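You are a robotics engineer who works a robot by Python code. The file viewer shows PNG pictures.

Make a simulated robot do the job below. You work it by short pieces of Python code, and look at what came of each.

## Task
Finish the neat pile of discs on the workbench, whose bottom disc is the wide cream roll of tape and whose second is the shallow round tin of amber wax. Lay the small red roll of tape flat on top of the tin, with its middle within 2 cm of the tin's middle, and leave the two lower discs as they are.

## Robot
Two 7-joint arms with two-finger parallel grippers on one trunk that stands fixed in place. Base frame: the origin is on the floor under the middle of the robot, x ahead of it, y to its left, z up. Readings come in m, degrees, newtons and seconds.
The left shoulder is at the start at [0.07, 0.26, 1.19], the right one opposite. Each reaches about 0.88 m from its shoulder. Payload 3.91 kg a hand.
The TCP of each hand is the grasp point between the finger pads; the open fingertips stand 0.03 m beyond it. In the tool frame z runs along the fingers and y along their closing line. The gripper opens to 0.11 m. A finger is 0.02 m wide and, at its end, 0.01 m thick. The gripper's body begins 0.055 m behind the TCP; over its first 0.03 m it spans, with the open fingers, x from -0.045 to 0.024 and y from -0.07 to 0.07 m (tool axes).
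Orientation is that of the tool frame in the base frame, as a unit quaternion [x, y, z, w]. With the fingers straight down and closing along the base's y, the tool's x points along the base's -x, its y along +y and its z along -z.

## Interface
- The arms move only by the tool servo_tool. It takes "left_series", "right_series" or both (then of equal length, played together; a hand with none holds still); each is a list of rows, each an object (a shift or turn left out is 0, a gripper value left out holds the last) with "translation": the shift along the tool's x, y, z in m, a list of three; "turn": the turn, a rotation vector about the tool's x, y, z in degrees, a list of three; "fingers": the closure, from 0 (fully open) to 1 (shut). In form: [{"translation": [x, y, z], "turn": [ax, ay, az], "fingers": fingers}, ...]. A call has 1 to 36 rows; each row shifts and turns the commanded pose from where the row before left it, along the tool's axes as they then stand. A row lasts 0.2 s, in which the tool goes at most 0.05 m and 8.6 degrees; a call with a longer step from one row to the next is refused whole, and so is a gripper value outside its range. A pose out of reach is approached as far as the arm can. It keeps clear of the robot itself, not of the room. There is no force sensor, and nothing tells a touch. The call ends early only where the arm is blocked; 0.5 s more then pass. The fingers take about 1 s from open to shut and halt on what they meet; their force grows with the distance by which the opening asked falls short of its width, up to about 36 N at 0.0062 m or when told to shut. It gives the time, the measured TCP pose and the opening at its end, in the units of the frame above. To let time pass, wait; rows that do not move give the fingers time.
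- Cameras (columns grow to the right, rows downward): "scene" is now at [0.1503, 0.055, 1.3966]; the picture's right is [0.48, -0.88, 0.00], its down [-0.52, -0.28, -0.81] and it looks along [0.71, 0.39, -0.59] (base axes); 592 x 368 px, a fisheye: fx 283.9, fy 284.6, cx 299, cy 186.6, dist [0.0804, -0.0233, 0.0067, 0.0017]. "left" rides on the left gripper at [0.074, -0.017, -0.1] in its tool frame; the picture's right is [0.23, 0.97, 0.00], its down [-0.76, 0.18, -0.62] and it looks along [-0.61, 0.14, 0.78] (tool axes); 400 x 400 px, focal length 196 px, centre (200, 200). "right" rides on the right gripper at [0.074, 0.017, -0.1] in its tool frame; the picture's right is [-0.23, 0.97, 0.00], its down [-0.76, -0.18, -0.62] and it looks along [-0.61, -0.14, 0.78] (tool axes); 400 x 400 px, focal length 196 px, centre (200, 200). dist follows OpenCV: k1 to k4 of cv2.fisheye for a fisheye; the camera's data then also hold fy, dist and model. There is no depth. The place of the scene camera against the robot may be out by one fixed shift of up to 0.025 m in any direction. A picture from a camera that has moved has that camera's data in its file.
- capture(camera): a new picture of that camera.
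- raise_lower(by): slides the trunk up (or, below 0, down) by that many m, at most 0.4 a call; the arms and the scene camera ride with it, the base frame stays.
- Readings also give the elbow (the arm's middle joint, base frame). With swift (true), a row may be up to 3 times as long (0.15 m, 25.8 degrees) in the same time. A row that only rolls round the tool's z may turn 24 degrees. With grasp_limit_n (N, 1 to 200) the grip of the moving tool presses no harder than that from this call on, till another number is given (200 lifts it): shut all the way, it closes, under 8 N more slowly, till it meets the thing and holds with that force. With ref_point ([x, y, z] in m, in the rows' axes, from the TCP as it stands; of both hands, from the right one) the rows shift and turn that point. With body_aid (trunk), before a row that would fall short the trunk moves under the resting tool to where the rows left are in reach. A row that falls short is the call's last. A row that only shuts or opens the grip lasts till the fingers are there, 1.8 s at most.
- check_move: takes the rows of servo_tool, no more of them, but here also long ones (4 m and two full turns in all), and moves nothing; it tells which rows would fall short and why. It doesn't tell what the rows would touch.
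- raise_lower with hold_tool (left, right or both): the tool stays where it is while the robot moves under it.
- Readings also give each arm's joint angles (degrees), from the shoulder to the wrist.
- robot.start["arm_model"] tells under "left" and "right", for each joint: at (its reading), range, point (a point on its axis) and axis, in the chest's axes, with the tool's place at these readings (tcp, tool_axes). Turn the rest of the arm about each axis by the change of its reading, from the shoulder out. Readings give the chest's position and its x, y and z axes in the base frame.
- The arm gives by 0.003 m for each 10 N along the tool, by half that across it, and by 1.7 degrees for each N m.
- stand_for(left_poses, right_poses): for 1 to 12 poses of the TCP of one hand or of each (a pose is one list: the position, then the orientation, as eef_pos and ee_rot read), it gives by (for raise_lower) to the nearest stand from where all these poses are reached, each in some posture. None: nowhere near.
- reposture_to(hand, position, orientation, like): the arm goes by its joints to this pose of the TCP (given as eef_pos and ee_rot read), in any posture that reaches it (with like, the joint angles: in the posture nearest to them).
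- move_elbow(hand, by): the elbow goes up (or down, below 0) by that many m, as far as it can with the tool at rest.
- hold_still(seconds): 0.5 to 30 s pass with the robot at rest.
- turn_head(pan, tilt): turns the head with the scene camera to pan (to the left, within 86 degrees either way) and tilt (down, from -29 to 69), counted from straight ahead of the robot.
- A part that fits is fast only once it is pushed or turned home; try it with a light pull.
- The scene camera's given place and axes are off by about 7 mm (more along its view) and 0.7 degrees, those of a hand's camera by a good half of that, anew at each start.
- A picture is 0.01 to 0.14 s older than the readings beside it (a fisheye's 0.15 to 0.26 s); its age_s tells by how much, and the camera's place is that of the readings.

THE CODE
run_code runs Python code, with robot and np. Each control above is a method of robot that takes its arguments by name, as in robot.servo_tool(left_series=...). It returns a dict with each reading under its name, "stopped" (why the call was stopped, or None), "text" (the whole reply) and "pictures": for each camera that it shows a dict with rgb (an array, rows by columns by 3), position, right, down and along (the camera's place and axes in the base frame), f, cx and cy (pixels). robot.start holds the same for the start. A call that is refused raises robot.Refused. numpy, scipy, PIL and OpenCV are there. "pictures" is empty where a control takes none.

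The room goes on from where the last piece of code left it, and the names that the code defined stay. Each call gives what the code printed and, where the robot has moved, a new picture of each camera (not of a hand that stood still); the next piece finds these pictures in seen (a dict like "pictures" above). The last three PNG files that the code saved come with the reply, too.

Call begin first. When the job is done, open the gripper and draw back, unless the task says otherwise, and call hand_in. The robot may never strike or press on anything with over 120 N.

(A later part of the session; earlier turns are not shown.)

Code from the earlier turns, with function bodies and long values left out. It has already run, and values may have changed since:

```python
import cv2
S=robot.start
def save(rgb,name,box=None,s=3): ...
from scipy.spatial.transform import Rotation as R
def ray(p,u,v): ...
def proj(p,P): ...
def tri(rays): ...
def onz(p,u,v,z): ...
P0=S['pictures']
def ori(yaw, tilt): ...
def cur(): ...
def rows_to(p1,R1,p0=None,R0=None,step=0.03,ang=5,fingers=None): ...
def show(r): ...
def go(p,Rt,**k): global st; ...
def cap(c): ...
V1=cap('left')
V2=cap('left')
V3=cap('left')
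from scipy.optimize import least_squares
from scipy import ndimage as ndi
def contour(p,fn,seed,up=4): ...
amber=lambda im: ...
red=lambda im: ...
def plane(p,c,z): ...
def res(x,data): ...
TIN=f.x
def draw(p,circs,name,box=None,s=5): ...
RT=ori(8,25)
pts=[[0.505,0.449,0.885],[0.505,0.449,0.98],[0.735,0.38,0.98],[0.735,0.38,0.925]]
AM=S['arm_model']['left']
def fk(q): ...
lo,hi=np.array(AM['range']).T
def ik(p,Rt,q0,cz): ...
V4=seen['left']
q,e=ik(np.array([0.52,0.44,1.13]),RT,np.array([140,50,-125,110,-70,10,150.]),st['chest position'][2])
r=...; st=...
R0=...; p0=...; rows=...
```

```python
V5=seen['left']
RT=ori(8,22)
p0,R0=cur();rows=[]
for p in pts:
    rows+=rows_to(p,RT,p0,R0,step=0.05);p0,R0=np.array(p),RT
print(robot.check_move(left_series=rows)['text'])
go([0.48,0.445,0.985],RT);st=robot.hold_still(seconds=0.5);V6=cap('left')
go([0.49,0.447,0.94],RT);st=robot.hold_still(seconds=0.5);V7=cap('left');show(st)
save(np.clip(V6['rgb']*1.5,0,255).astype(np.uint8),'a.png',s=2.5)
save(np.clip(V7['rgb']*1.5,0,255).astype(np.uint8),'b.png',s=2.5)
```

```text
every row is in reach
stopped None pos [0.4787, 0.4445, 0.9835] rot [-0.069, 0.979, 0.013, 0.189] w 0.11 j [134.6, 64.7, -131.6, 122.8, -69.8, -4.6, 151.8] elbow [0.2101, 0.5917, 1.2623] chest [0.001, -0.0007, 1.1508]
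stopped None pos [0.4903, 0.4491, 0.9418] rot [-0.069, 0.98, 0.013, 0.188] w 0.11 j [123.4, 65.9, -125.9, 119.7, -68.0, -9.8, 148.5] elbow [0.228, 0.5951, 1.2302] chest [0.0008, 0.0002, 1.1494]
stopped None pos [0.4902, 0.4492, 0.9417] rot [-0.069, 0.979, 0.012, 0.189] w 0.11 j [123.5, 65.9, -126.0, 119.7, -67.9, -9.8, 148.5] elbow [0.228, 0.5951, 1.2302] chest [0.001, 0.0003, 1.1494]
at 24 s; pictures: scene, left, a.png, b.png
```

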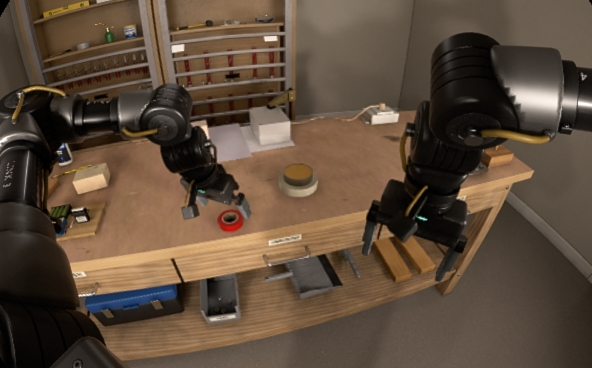

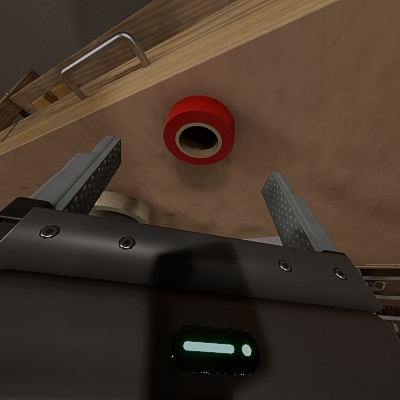

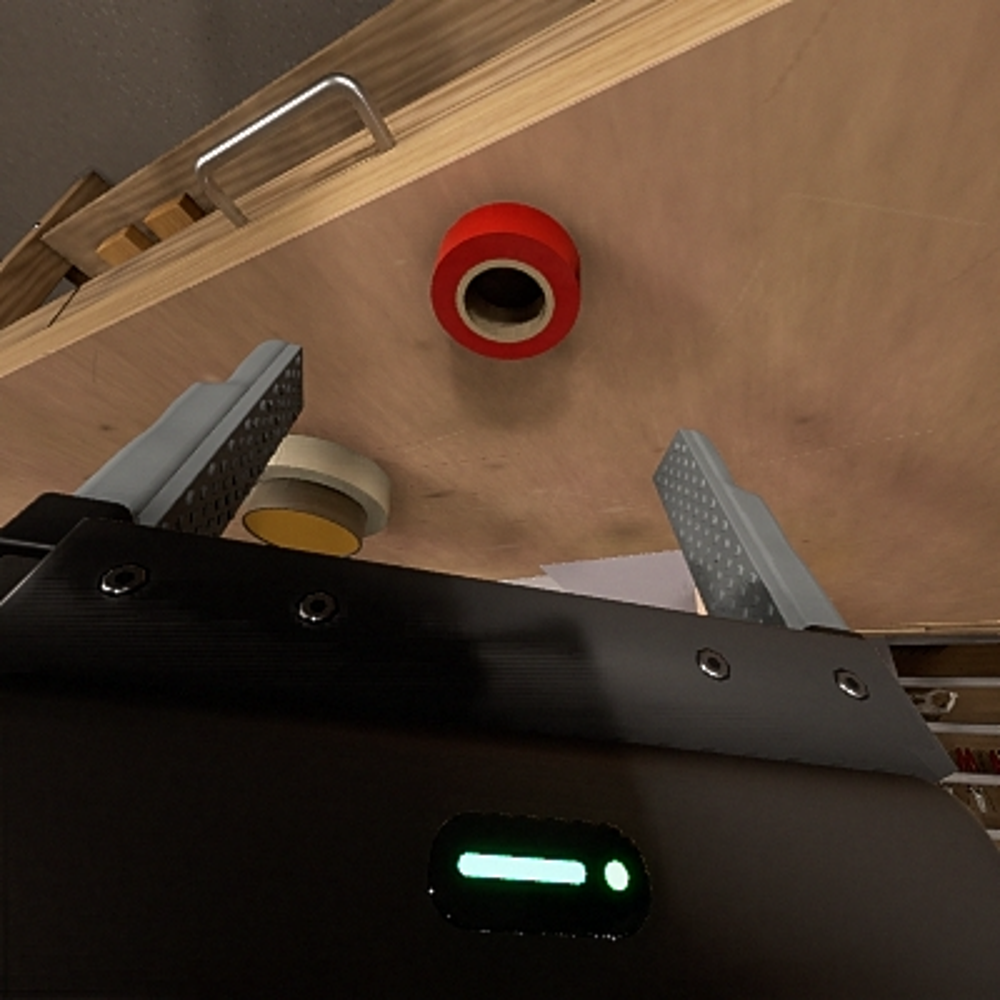

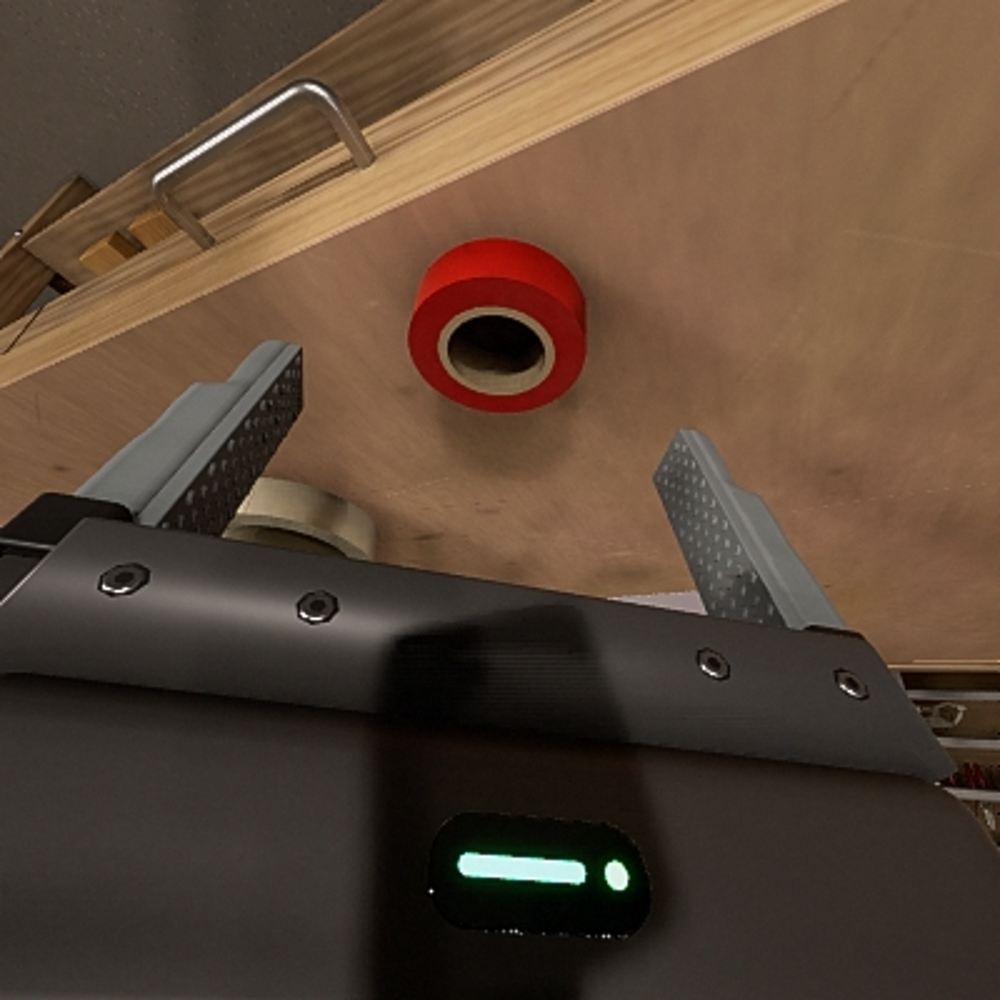

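```python
def redc(p,seed,up=4):
    im=cv2.resize(p['rgb'],None,fx=up,fy=up,interpolation=cv2.INTER_CUBIC).astype(float)
    m=ndi.binary_opening((im[...,1]<0.42*im[...,0])&(im[...,0]>45),iterations=2)
    fl=ndi.binary_fill_holes(m);l,n=ndi.label(fl);k=l[int(seed[1]*up),int(seed[0]*up)]
    outer=(l==k); inner=outer&~m
    g=lambda mm:(max(cv2.findContours(mm.astype(np.uint8),cv2.RETR_EXTERNAL,cv2.CHAIN_APPROX_NONE)[0],key=len)[:,0]+0.5)/up
    return g(outer),g(inner)
views=[(P0['left'],(170,171)),(V1,(212,104)),(V4,(218,99)),(V6,(202,120)),(V7,(199,140))]
D=[(p,)+redc(p,s) for p,s in views]
f=least_squares(res,[0.505,0.449,0.876,0.02],args=([(p,i[::8]) for p,o,i in D],));print('core',f.x,np.std(f.fun));CORE=f.x
def sil(x,p,c):
    cx,cy,zt,r,h=x
    a=plane(p,c,zt)[:,:2]-[cx,cy];b=plane(p,c,zt-h)[:,:2]-[cx,cy]
    d=b-a;t=np.clip(-(a*d).sum(1)/(d*d).sum(1),0,1)
    return np.linalg.norm(a+t[:,None]*d,axis=1)-r
for p,o,i in D:
    g=least_squares(lambda y:res([y[0],y[1],CORE[2],y[2]],[(p,i[::8])]),[0.5,0.45,0.02]).x
    h=least_squares(lambda y:sil([g[0],g[1],CORE[2],y[0],y[1]],p,o[::8]),[0.03,0.02])
    print(g.round(4),h.x.round(4),np.std(h.fun).round(4))
# fingertip check
p0,R0=cur()
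tips=np.array([[sx*0.01,sy*0.055,0.03] for sy in(-1,1) for sx in(-1,1)])
print(proj(V7,p0+R0.apply(tips))*2.5)
```

```text
core [0.50503458 0.44854393 0.88173168 0.02009478] 0.0009274357823268284
[0.5024 0.4489 0.0205] [0.0301 0.019 ] 0.0005
[0.5053 0.4494 0.0204] [0.0304 0.0193] 0.0002
[0.5051 0.4473 0.0199] [0.0299 0.0192] 0.0003
[0.5059 0.4482 0.02  ] [0.0299 0.0191] 0.0002
[0.5053 0.4491 0.0199] [0.0298 0.0189] 0.0002
[[309.2142621  416.27504839]
 [308.55554409 353.03083435]
 [651.9724774  482.8899083 ]
 [679.12114364 431.70330744]]
at 24 s; pictures: none, as the robot has not moved
```

```python
amber2=lambda im:(im[...,2]<0.36*im[...,0])&(im[...,1]>0.4*im[...,0])&(im[...,0]>50)
allv={'0':P0['left'],'1':V1,'2':V2,'3':V3,'4':V4,'5':V5,'6':V6,'7':V7}
tinc={'2':contour(V2,amber2,(154,160))[::16],'3':contour(V3,amber2,(190,98))[::24],'5':contour(V5,amber2,(145,131))[::16]}
redd={k:(o[::16],i[::12]) for k,(p,o,i) in zip('01467',D)}
# paper corner + stain (on the bench plane)
marks={'paper':{'1':(594,584),'2':(627,466),'3':(768,397),'6':(540,566)},'stain':{'2':(171,291),'3':(139,67)},'paper2':{'2':(490,505),'3':(563,465)}}
tipobs=np.array([[303,413],[301,347],[654,478],[681,430]])/2.5
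def adj(p,m,n=np.zeros(3)):
    M=np.stack([p['right'],p['down'],p['along']],1)
    q=dict(p);q['position']=p['position']+M@m[:3]+n
    M=M@R.from_rotvec(m[3:]).as_matrix();q['right'],q['down'],q['along']=M.T
    return q
def plane(p,c,z):
    c=np.asarray(c,float)
    d=np.outer((c[:,0]-p['cx'])/p['f'],p['right'])+np.outer((c[:,1]-p['cy'])/p['f'],p['down'])+p['along']
    return p['position']+d*((z-p['position'][2])/d[:,2])[:,None]
tipw=cur()[0]+cur()[1].apply(tips)
keys=list(allv)
def ba(x):
    m=x[:6];rx,ry,zt,rc,ro,zb=x[6:12];tin=x[12:16];mk=x[16:22].reshape(3,2);n=x[22:].reshape(-1,3)
    A={k:adj(allv[k],m,n[i]) for i,k in enumerate(keys)}
    out=[m[:3]/0.003,m[3:]/np.radians(0.35),n.ravel()/0.001]
    for k,(o,i) in redd.items():
        out+=[res([rx,ry,zt,rc],[(A[k],i)])/0.0007,sil([rx,ry,zt,ro,zt-zb],A[k],o)/0.0007]
    for k,c in tinc.items(): out.append(res(tin,[(A[k],c)])/0.001)
    for j,(nm,ob) in enumerate(marks.items()):
        for k,uv in ob.items(): out.append((proj(A[k],[*mk[j],zb])[0]-np.array(uv)/2.5)/0.7)
    out.append((proj(adj(V7,m),tipw)-tipobs).ravel()/1.2)
    return np.concatenate(out)
x0=np.r_[np.zeros(6),0.505,0.449,0.88,0.02,0.03,0.86,TIN,0.8,0.6,0.733,0.233,0.94,0.5,np.zeros(3*len(keys))]
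f=least_squares(ba,x0,x_scale=0.001);x=f.x
sd=np.sqrt(np.diag(np.linalg.inv(f.jac.T@f.jac)))
print('mount',x[:3].round(4),np.degrees(x[3:6]).round(2));print('red',x[6:12].round(4),sd[6:12].round(4));print('tin',x[12:16].round(4),sd[12:16].round(4));print(np.std(f.fun),x[22:].reshape(-1,3).round(4))
MNT=x[:6].copy();RED=x[6:12].copy();TIN=x[12:16].copy()
```

```text
mount [ 0.0008 -0.0005  0.0022] [-0.52 -0.05 -0.17]
red [0.5098 0.4504 0.8786 0.0205 0.0305 0.8594] [0.0011 0.0007 0.0015 0.0001 0.0002 0.0016]
tin [0.7323 0.3817 0.9084 0.0387] [0.0021 0.0009 0.0018 0.0003]
0.4065472230013295 [[ 0.0012  0.0003  0.0005]
 [ 0.0006 -0.0003 -0.0008]
 [ 0.0003  0.0001 -0.0006]
 [-0.0005 -0.      0.0001]
 [-0.0004  0.0007  0.0004]
 [ 0.0003 -0.0001  0.0007]
 [-0.0011  0.0001 -0.0001]
 [-0.0004 -0.0008 -0.    ]]
at 24 s; pictures: none, as the robot has not moved
```

```python
hd=np.array([np.cos(np.radians(8)),np.sin(np.radians(8)),0])
G=np.array([RED[0],RED[1],0.895])-0.009*hd;print(G)
go(G+[0,0,0.025],RT,step=0.01,fingers=0.15)
go(G,RT,step=0.006)
st=robot.hold_still(seconds=0.5);show(st);V8=cap('left')
draw(adj(V8,MNT),[(RED[0],RED[1],RED[2],RED[4]),(RED[0],RED[1],RED[5],RED[4])],'a.png',(80,90,320,260),5)
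save(cap('scene')['rgb'],'b.png',(170,160,330,260),7)
```

```text
[0.50090944 0.44915139 0.895     ]
stopped None pos [0.5014, 0.4475, 0.9193] rot [-0.069, 0.979, 0.015, 0.193] w 0.0941 j [117.0, 65.3, -122.9, 117.5, -66.0, -12.9, 147.0] elbow [0.2413, 0.5939, 1.217] chest [0.0002, 0.0006, 1.1484]
stopped None pos [0.5018, 0.4495, 0.8962] rot [-0.066, 0.98, 0.013, 0.189] w 0.0941 j [113.3, 65.5, -123.2, 116.2, -62.9, -14.7, 144.8] elbow [0.2439, 0.5929, 1.2049] chest [0.0004, 0.0007, 1.1484]
stopped None pos [0.5019, 0.4494, 0.8964] rot [-0.066, 0.98, 0.013, 0.189] w 0.0941 j [113.3, 65.5, -123.2, 116.2, -62.9, -14.7, 144.8] elbow [0.2403, 0.5938, 1.2085] chest [0.0004, 0.0007, 1.1484]
at 27 s; pictures: scene, left, a.png, b.png
```

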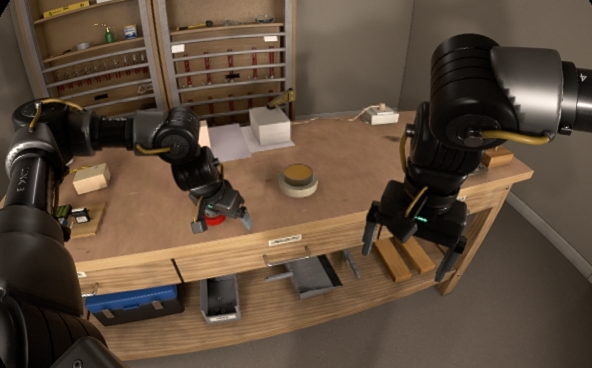

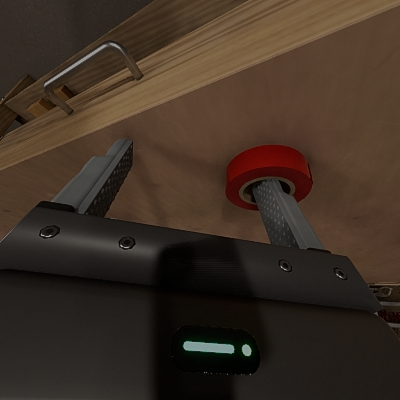

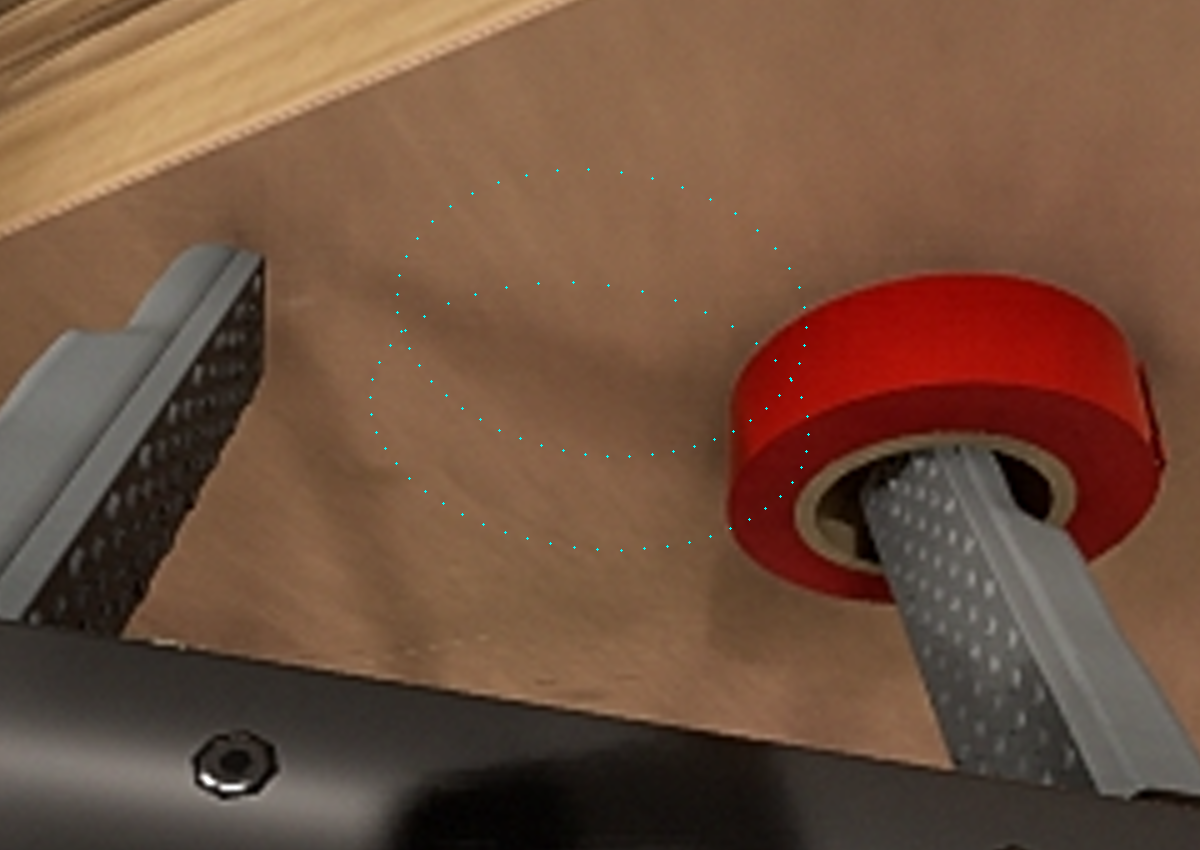

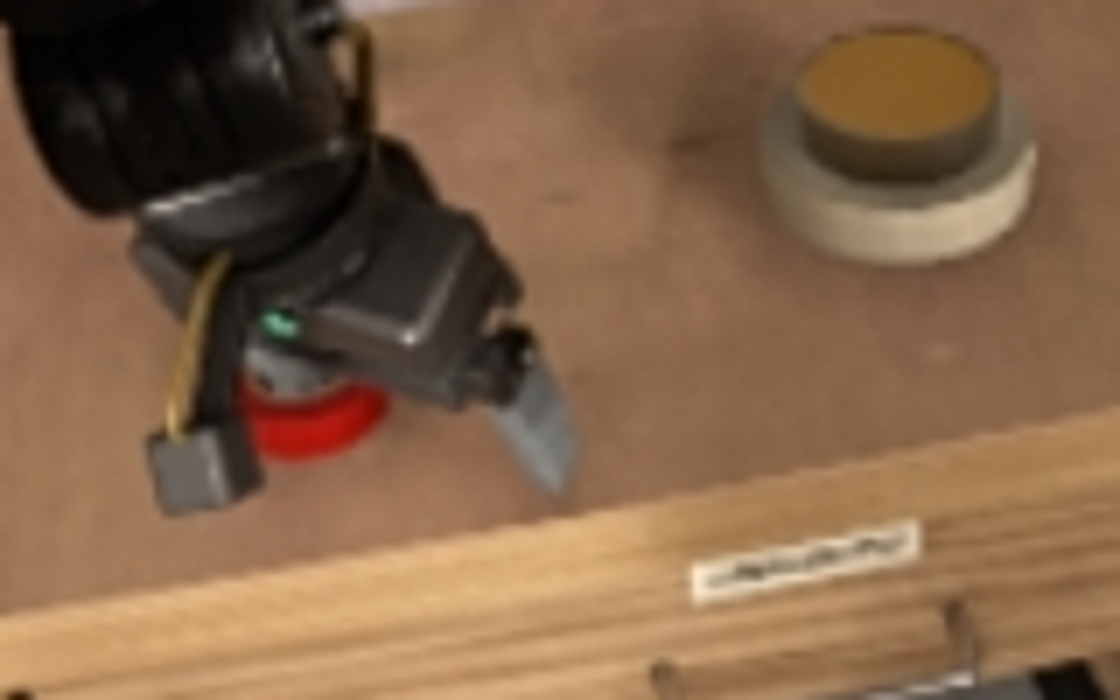

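```python
p,_=cur()
go(p+[0,0,0.05],RT,step=0.006)
st=robot.hold_still(seconds=1.0);show(st);V9=cap('left')
save(np.clip(V9['rgb']*1.5,0,255).astype(np.uint8),'a.png',s=2.5)
```

```text
stopped None pos [0.5004, 0.4476, 0.9475] rot [-0.07, 0.979, 0.013, 0.189] w 0.0941 j [119.5, 65.7, -119.9, 117.6, -70.5, -9.3, 147.6] elbow [0.2355, 0.5959, 1.2228] chest [0.0005, 0.0006, 1.1484]
stopped None pos [0.5003, 0.4477, 0.9473] rot [-0.07, 0.979, 0.013, 0.189] w 0.0941 j [119.5, 65.7, -119.9, 117.6, -70.5, -9.3, 147.6] elbow [0.2355, 0.5959, 1.2228] chest [0.0004, 0.0007, 1.1484]
at 30 s; pictures: scene, left, a.png
```

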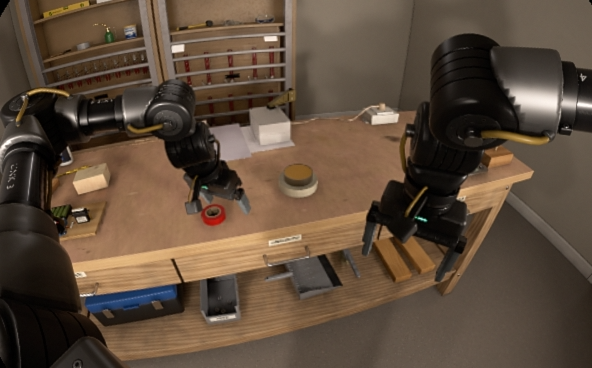

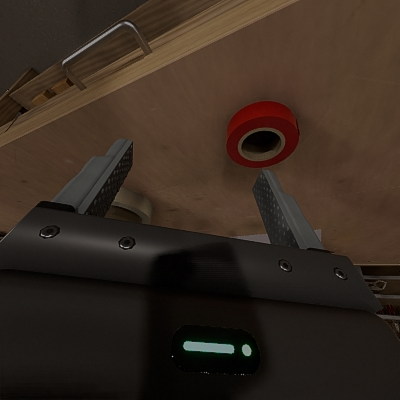

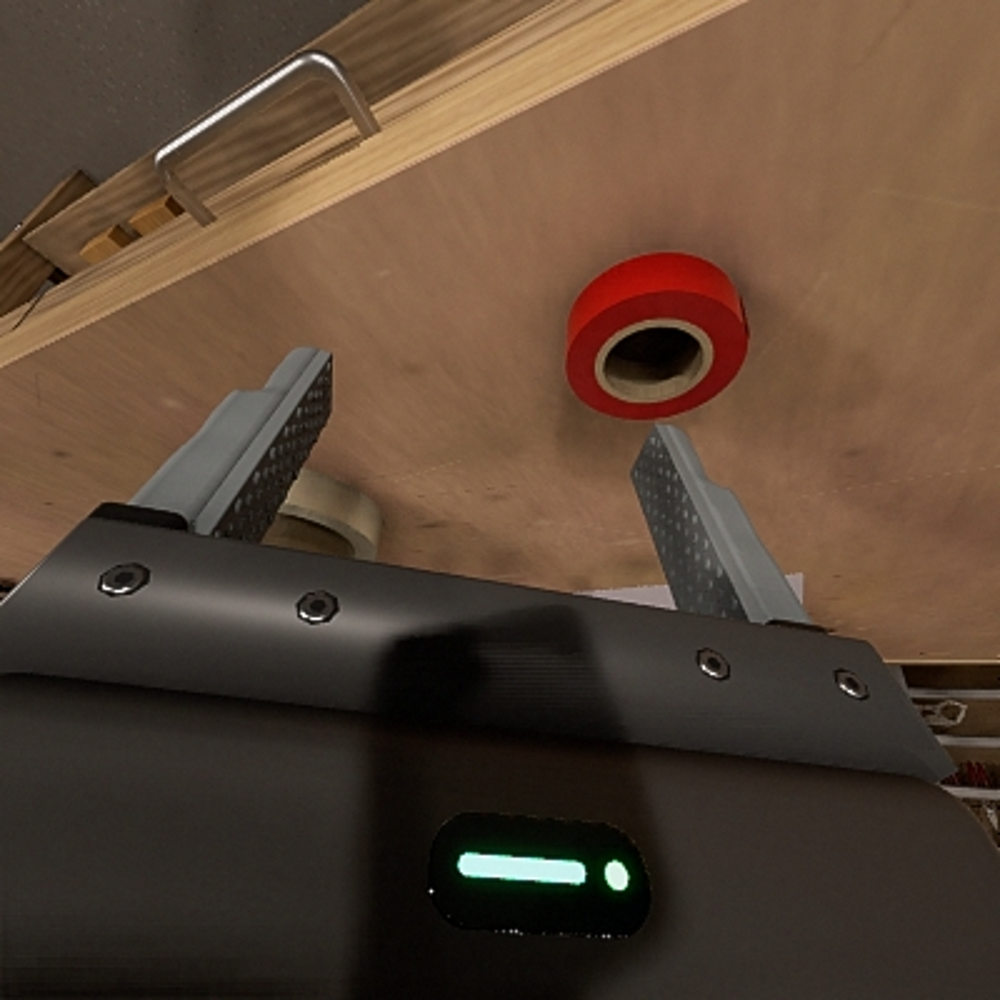

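```python
def locred(V,seed):
    A=adj(V,MNT);o,i=redc(V,seed)
    g=least_squares(lambda y:res([y[0],y[1],RED[2],y[2]],[(A,i[::8])]),[0.5,0.45,0.02])
    return g.x,np.std(g.fun)
g,e=locred(V9,(261,144));print(g,e)
G=np.array([g[0],g[1],0.895])-0.009*hd;print(G)
go(G+[0,0,0.05],RT,step=0.015,fingers=0.0)
go(G+[0,0,0.028],RT,step=0.008)
st=robot.hold_still(seconds=1.0);show(st);V10=cap('left')
draw(adj(V10,MNT),[(g[0],g[1],RED[2],RED[4]),(g[0],g[1],RED[5],RED[4])],'a.png',(80,70,320,240),5)
```

```text
[0.50509046 0.50392851 0.02035034] 0.0001125165566326384
[0.49617805 0.50267595 0.895     ]
stopped None pos [0.4978, 0.5036, 0.9451] rot [-0.069, 0.979, 0.013, 0.192] w 0.1099 j [120.6, 72.2, -120.6, 111.6, -70.0, -8.0, 135.3] elbow [0.2006, 0.6125, 1.2088] chest [-0.0002, -0.0, 1.1506]
stopped None pos [0.4964, 0.5023, 0.9213] rot [-0.069, 0.979, 0.014, 0.192] w 0.1099 j [117.2, 72.5, -121.1, 112.1, -66.9, -10.6, 135.2] elbow [0.1997, 0.6113, 1.1989] chest [-0.0001, -0.0001, 1.1505]
stopped None pos [0.4966, 0.5027, 0.9208] rot [-0.069, 0.979, 0.013, 0.192] w 0.1099 j [117.1, 72.5, -121.1, 112.0, -66.8, -10.6, 135.1] elbow [0.1997, 0.6113, 1.1989] chest [-0.0001, -0.0, 1.1505]
at 33 s; pictures: scene, left, a.png
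```

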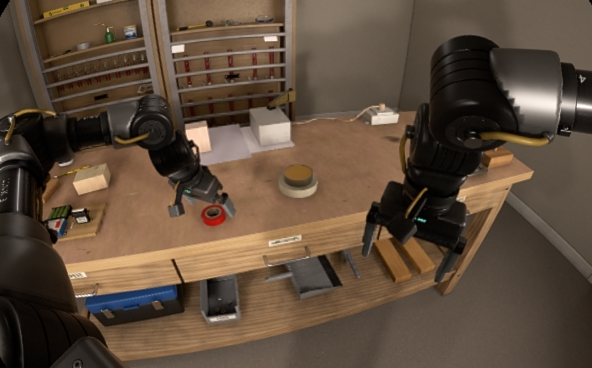

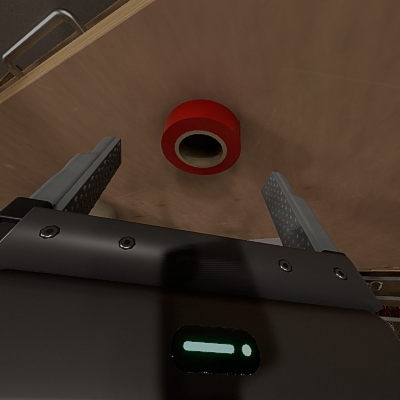

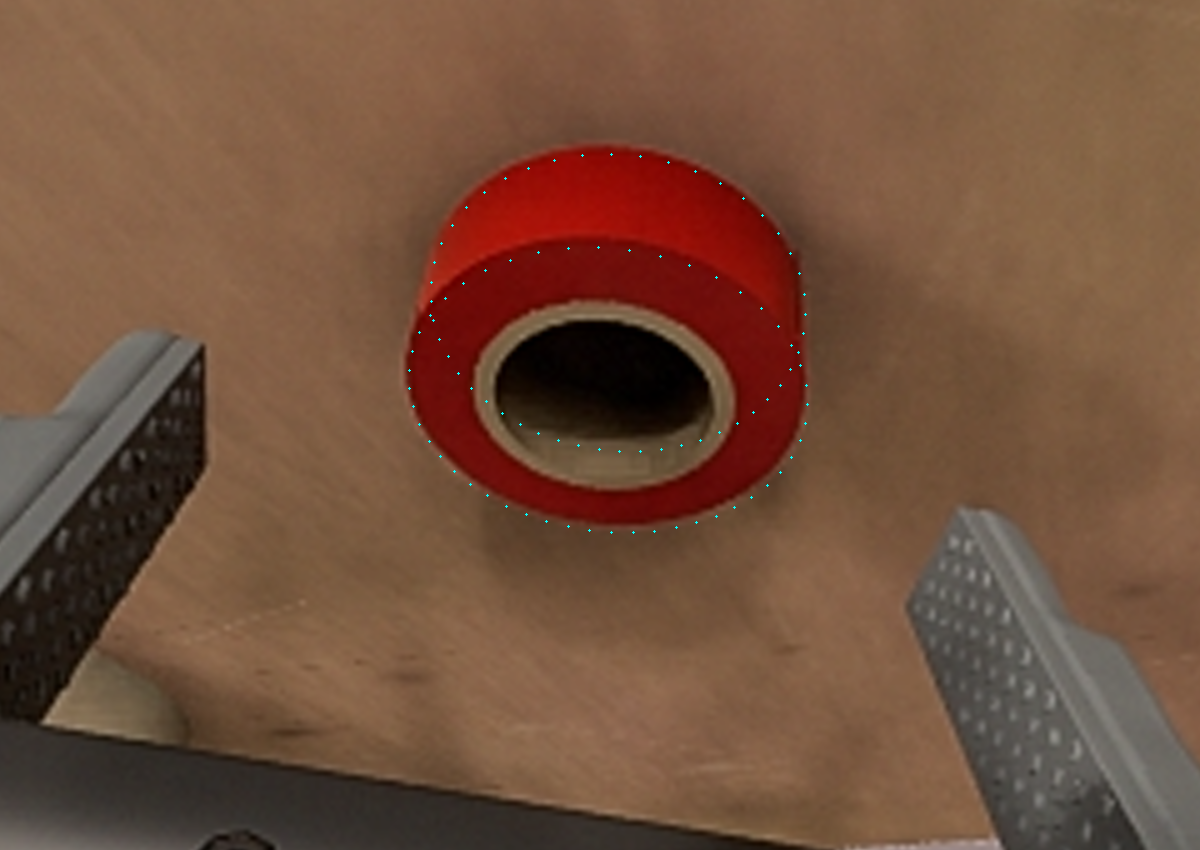

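```python
g2,e=locred(V10,(201,149));print(g2,e)
G=np.array([(g[0]+g2[0])/2,(g[1]+g2[1])/2,0.895])-0.009*hd;print(G)
go(G,RT,step=0.006)
st=robot.hold_still(seconds=0.5);show(st);V11=cap('left')
draw(adj(V11,MNT),[(g2[0],g2[1],RED[2],RED[4]),(g2[0],g2[1],RED[5],RED[4])],'a.png',(80,90,320,260),5)
```

```text
[0.50350531 0.50280038 0.02005106] 0.00012675949042377534
[0.49538547 0.50211189 0.895     ]
stopped None pos [0.4945, 0.5011, 0.8954] rot [-0.07, 0.98, 0.013, 0.188] w 0.1099 j [113.0, 72.3, -121.7, 111.2, -63.1, -12.4, 134.1] elbow [0.2074, 0.6145, 1.1922] chest [-0.0001, -0.0, 1.1505]
stopped None pos [0.4945, 0.5011, 0.8956] rot [-0.07, 0.98, 0.013, 0.188] w 0.1099 j [113.1, 72.3, -121.7, 111.2, -63.1, -12.4, 134.1] elbow [0.2037, 0.6145, 1.1915] chest [-0.0001, -0.0, 1.1505]
at 35 s; pictures: scene, left, a.png
```

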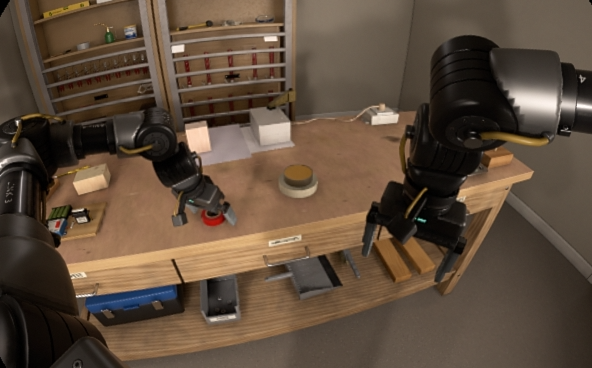

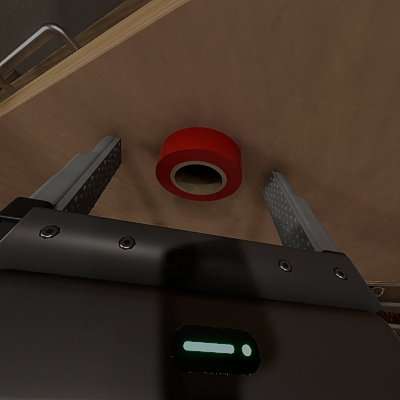

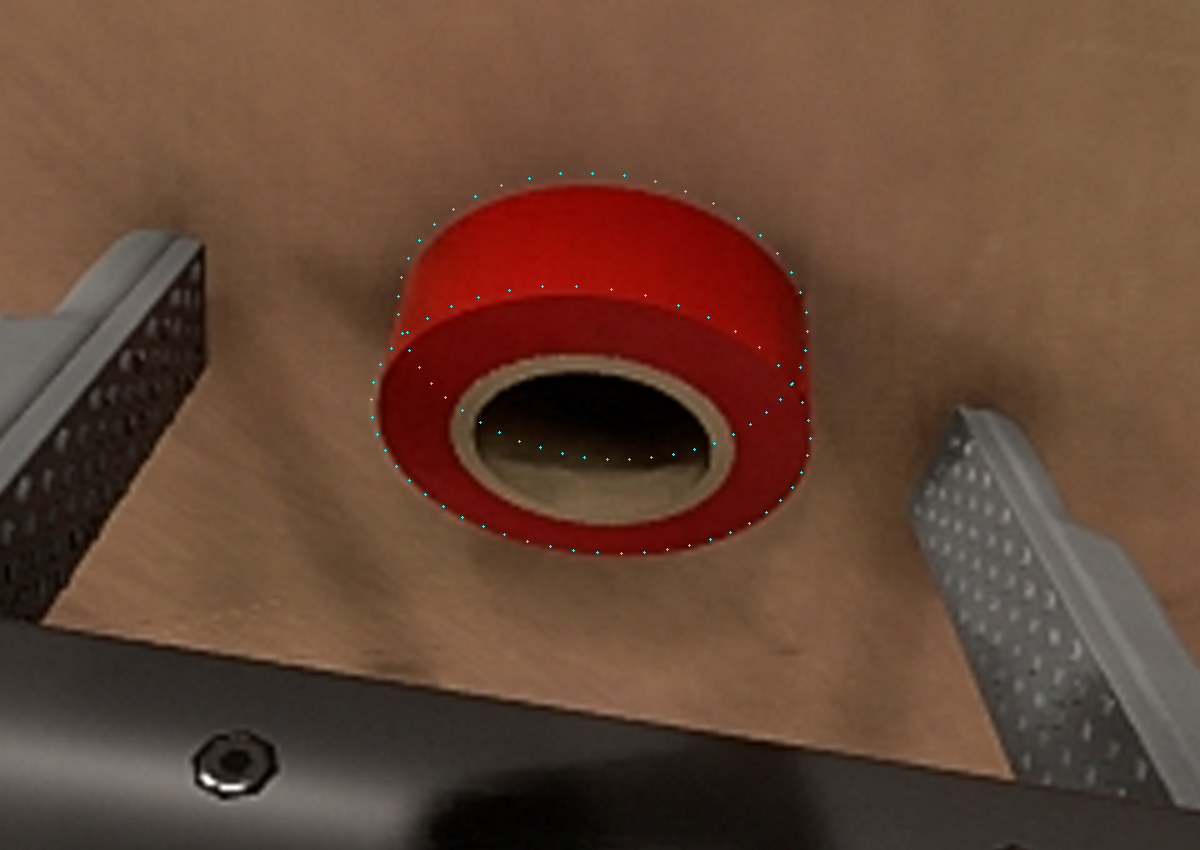

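```python
print(locred(V11,(199,178)))
st=robot.servo_tool(left_series=[{'translation':[0.0,0,0],'fingers':0.3},{'fingers':0.3}]);show(st)
st=robot.servo_tool(left_series=[{'fingers':1.0},{},{},{}],grasp_limit_n=15);show(st)
st=robot.hold_still(seconds=0.5);show(st);V12=cap('left');PG=cur()
print(locred(V12,(199,178)))
save(np.clip(V12['rgb']*1.5,0,255).astype(np.uint8),'a.png',(80,90,320,260),5)
```

```text
(array([0.5045161 , 0.50356485, 0.02016455]), np.float64(0.0001276744203949371))
stopped None pos [0.4946, 0.5013, 0.8953] rot [-0.071, 0.98, 0.013, 0.188] w 0.0772 j [113.0, 72.3, -121.7, 111.1, -63.0, -12.4, 134.0] elbow [0.2037, 0.6145, 1.1915] chest [-0.0001, -0.0, 1.1505]
stopped None pos [0.4946, 0.5039, 0.8963] rot [-0.069, 0.979, 0.014, 0.191] w 0.0598 j [113.0, 72.6, -121.6, 111.5, -63.0, -12.9, 134.0] elbow [0.2061, 0.6108, 1.1887] chest [-0.0001, 0.0001, 1.1505]
stopped None pos [0.4946, 0.5039, 0.8963] rot [-0.069, 0.979, 0.014, 0.191] w 0.0598 j [113.0, 72.6, -121.6, 111.5, -63.0, -12.9, 134.0] elbow [0.2061, 0.6108, 1.1887] chest [-0.0001, 0.0001, 1.1505]
(array([0.50472552, 0.50286613, 0.02043046]), np.float64(0.0002217805653291691))
at 39 s; pictures: scene, left, a.png
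```

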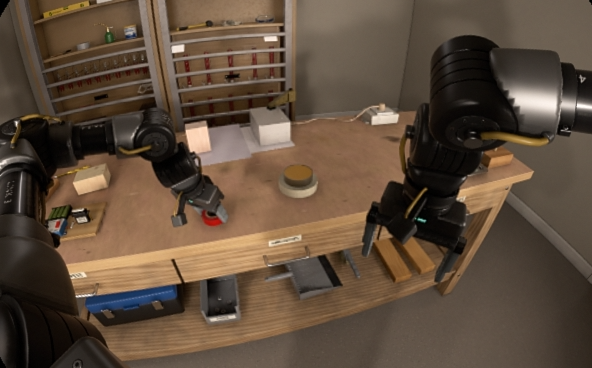

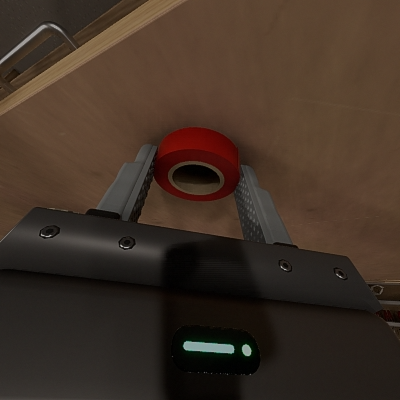

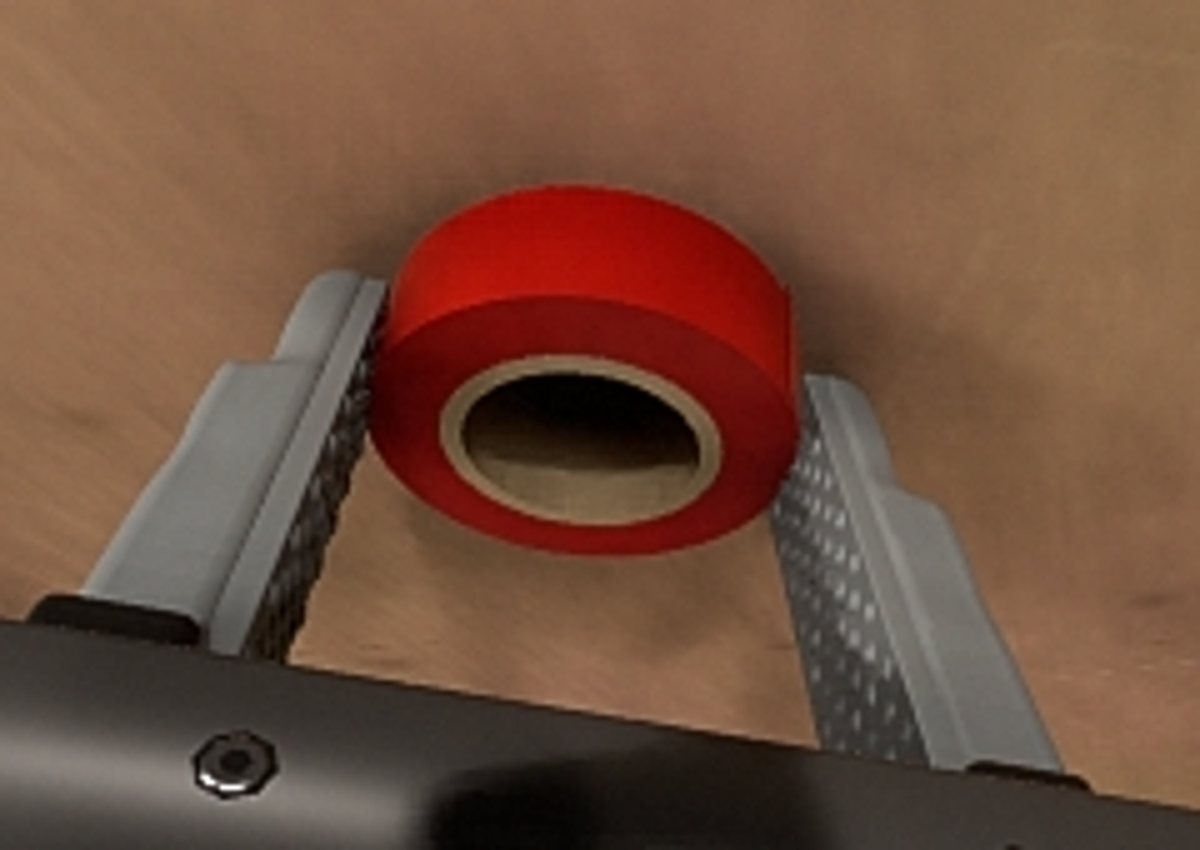

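```python
OFF=np.array([0.010,0.001,RED[5]-0.8958])  # roll's bottom centre from the TCP
p,_=cur()
go(p+[0,0,0.03],RT,step=0.006)
go(p+[0,0,0.11],RT,step=0.02)
V13=cap('left')
go([0.63,0.385,1.0],RT,step=0.02)
st=robot.hold_still(seconds=0.7);show(st);V14=cap('left')
save(np.clip(V13['rgb']*1.5,0,255).astype(np.uint8),'a.png',(80,90,320,260),5)
draw(adj(V14,MNT),[TIN],'b.png',(80,50,320,260),5)
```

```text
stopped None pos [0.4963, 0.5025, 0.9241] rot [-0.069, 0.979, 0.014, 0.191] w 0.0598 j [119.4, 72.1, -123.1, 112.2, -66.9, -9.7, 135.5] elbow [0.2, 0.6139, 1.2062] chest [-0.0008, 0.0009, 1.1488]
stopped None pos [0.4948, 0.5015, 1.0066] rot [-0.069, 0.98, 0.01, 0.188] w 0.0598 j [128.0, 70.8, -116.8, 111.1, -79.4, -1.1, 136.7] elbow [0.1971, 0.6082, 1.2323] chest [-0.0009, 0.0008, 1.1488]
stopped None pos [0.6274, 0.3879, 0.9996] rot [-0.065, 0.979, 0.013, 0.191] w 0.0598 j [116.5, 44.5, -116.0, 91.7, -69.2, 0.7, 144.0] elbow [0.3342, 0.5074, 1.2645] chest [-0.0006, 0.0003, 1.1496]
stopped None pos [0.6277, 0.3876, 0.9997] rot [-0.064, 0.98, 0.013, 0.19] w 0.0598 j [116.5, 44.5, -116.0, 91.7, -69.3, 0.7, 144.0] elbow [0.3342, 0.5074, 1.2645] chest [-0.0002, -0.0002, 1.1496]
at 45 s; pictures: scene, left, a.png, b.png
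```

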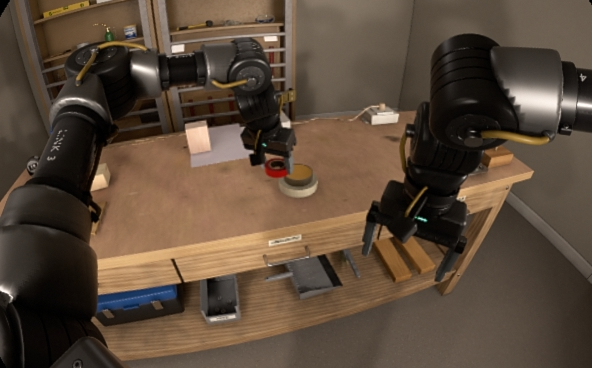

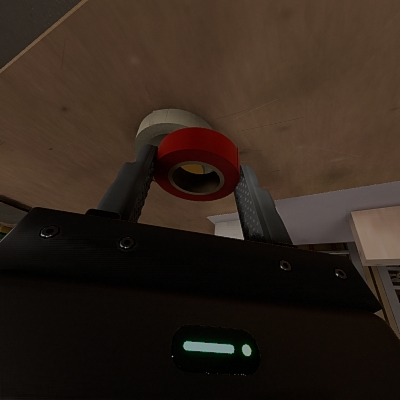

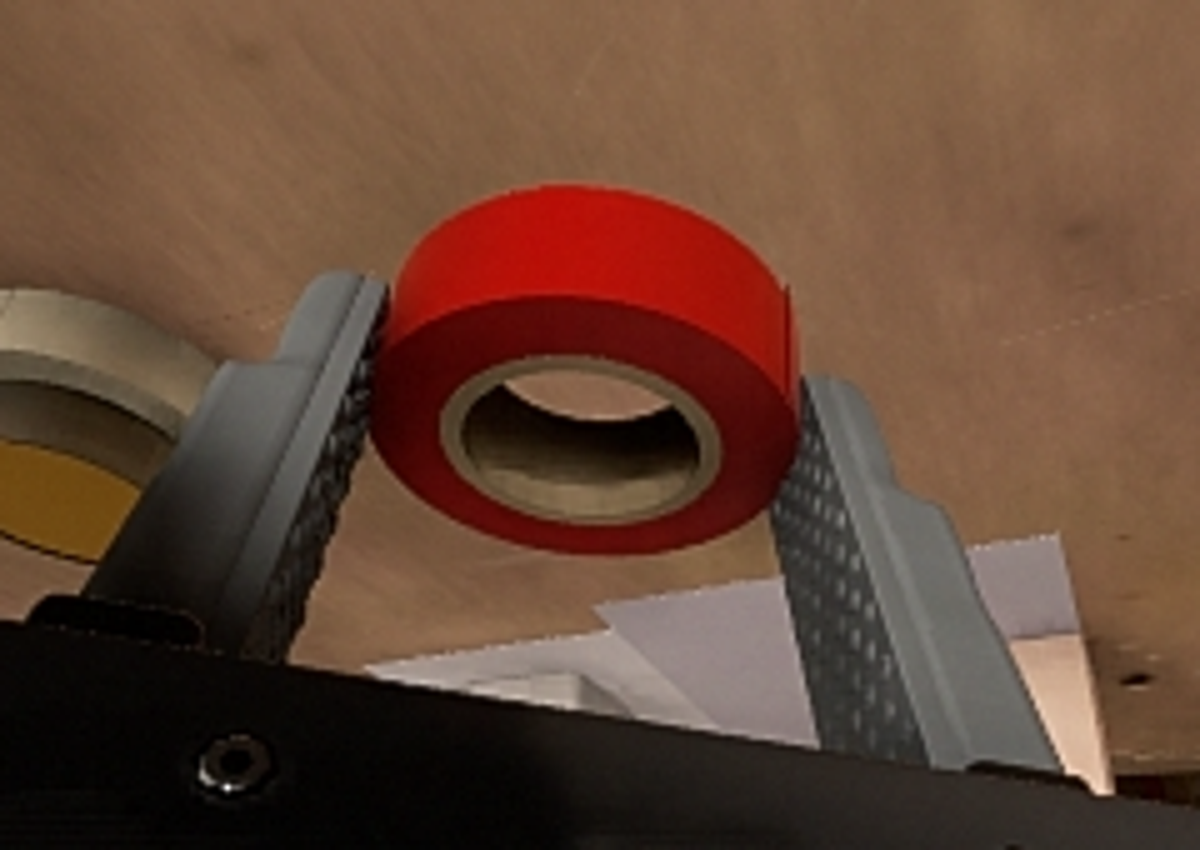

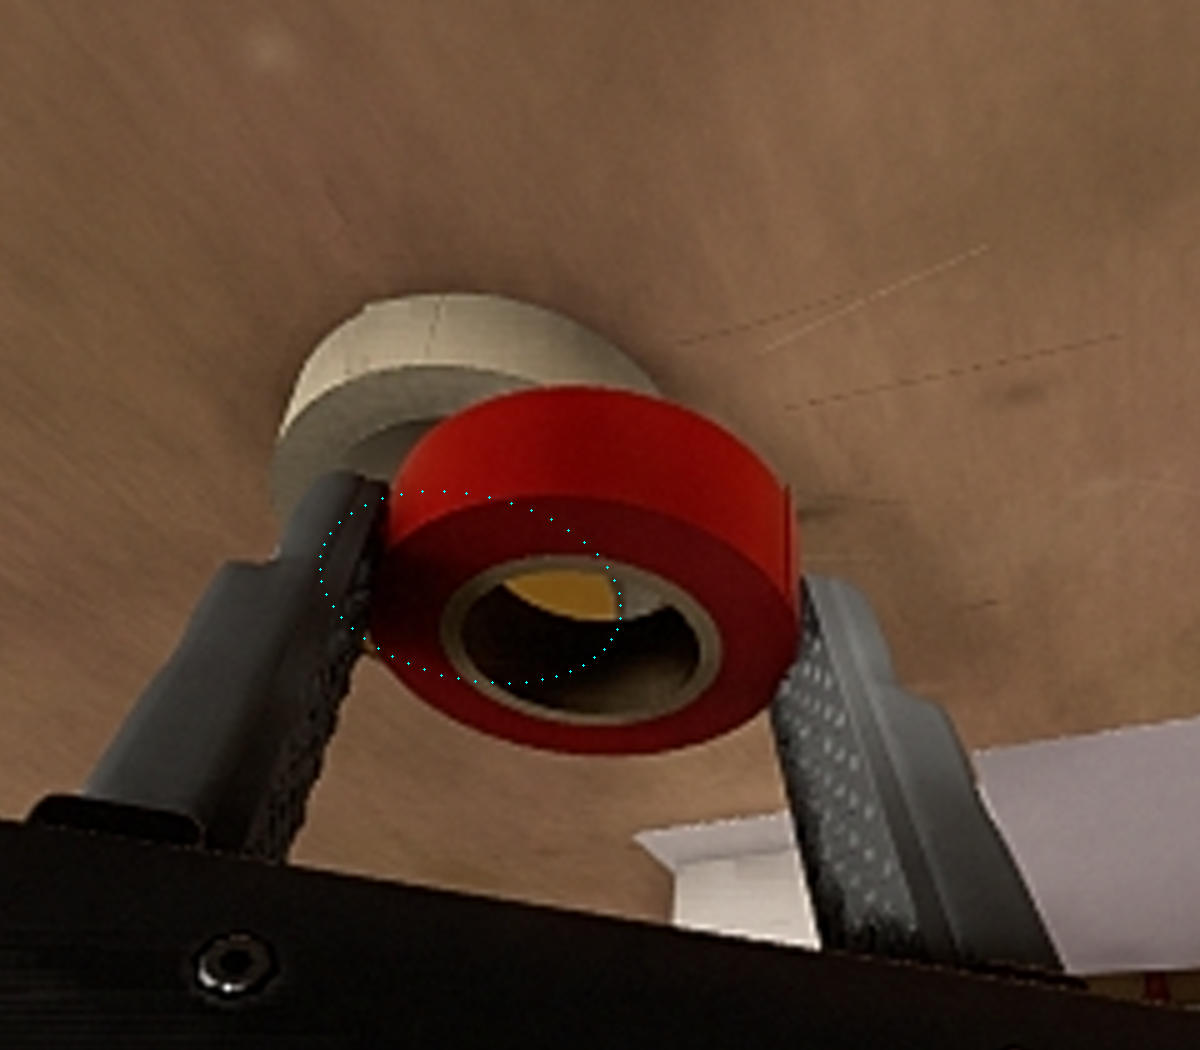

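```python
T=np.array([TIN[0],TIN[1],TIN[2]])-OFF;print(T)
go(T+[0,0,0.065],RT,step=0.02)
st=robot.hold_still(seconds=0.7);show(st);V15=cap('left')
draw(adj(V15,MNT),[TIN],'a.png',(100,10,300,220),5)
go(T+[0,0,0.02],RT,step=0.01)
st=robot.hold_still(seconds=0.7);show(st);V16=cap('left')
draw(adj(V16,MNT),[TIN],'b.png',(100,40,300,220),5)
save(cap('scene')['rgb'],'c.png',(250,125,350,210),10)
```

```text
[0.72232061 0.38068837 0.94475616]
stopped None pos [0.7228, 0.3799, 1.0101] rot [-0.072, 0.979, 0.016, 0.192] w 0.0598 j [111.7, 29.7, -119.1, 60.6, -65.8, 10.9, 131.5] elbow [0.3925, 0.4249, 1.2623] chest [-0.0007, 0.0002, 1.1497]
stopped None pos [0.7231, 0.3796, 1.0102] rot [-0.072, 0.979, 0.016, 0.191] w 0.0598 j [111.7, 29.7, -119.1, 60.6, -65.8, 11.0, 131.5] elbow [0.3925, 0.4249, 1.2623] chest [-0.0002, -0.0002, 1.1496]
stopped None pos [0.7223, 0.3811, 0.964] rot [-0.068, 0.979, 0.015, 0.191] w 0.0598 j [107.3, 31.1, -118.2, 62.2, -62.6, 7.5, 131.8] elbow [0.3975, 0.4321, 1.2363] chest [-0.0003, -0.0002, 1.1497]
stopped None pos [0.7225, 0.3813, 0.9637] rot [-0.068, 0.979, 0.015, 0.191] w 0.0598 j [107.2, 31.1, -118.2, 62.2, -62.6, 7.5, 131.8] elbow [0.3975, 0.4321, 1.2363] chest [-0.0002, -0.0002, 1.1496]
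at 49 s; pictures: scene, left, a.png, b.png, c.png
```

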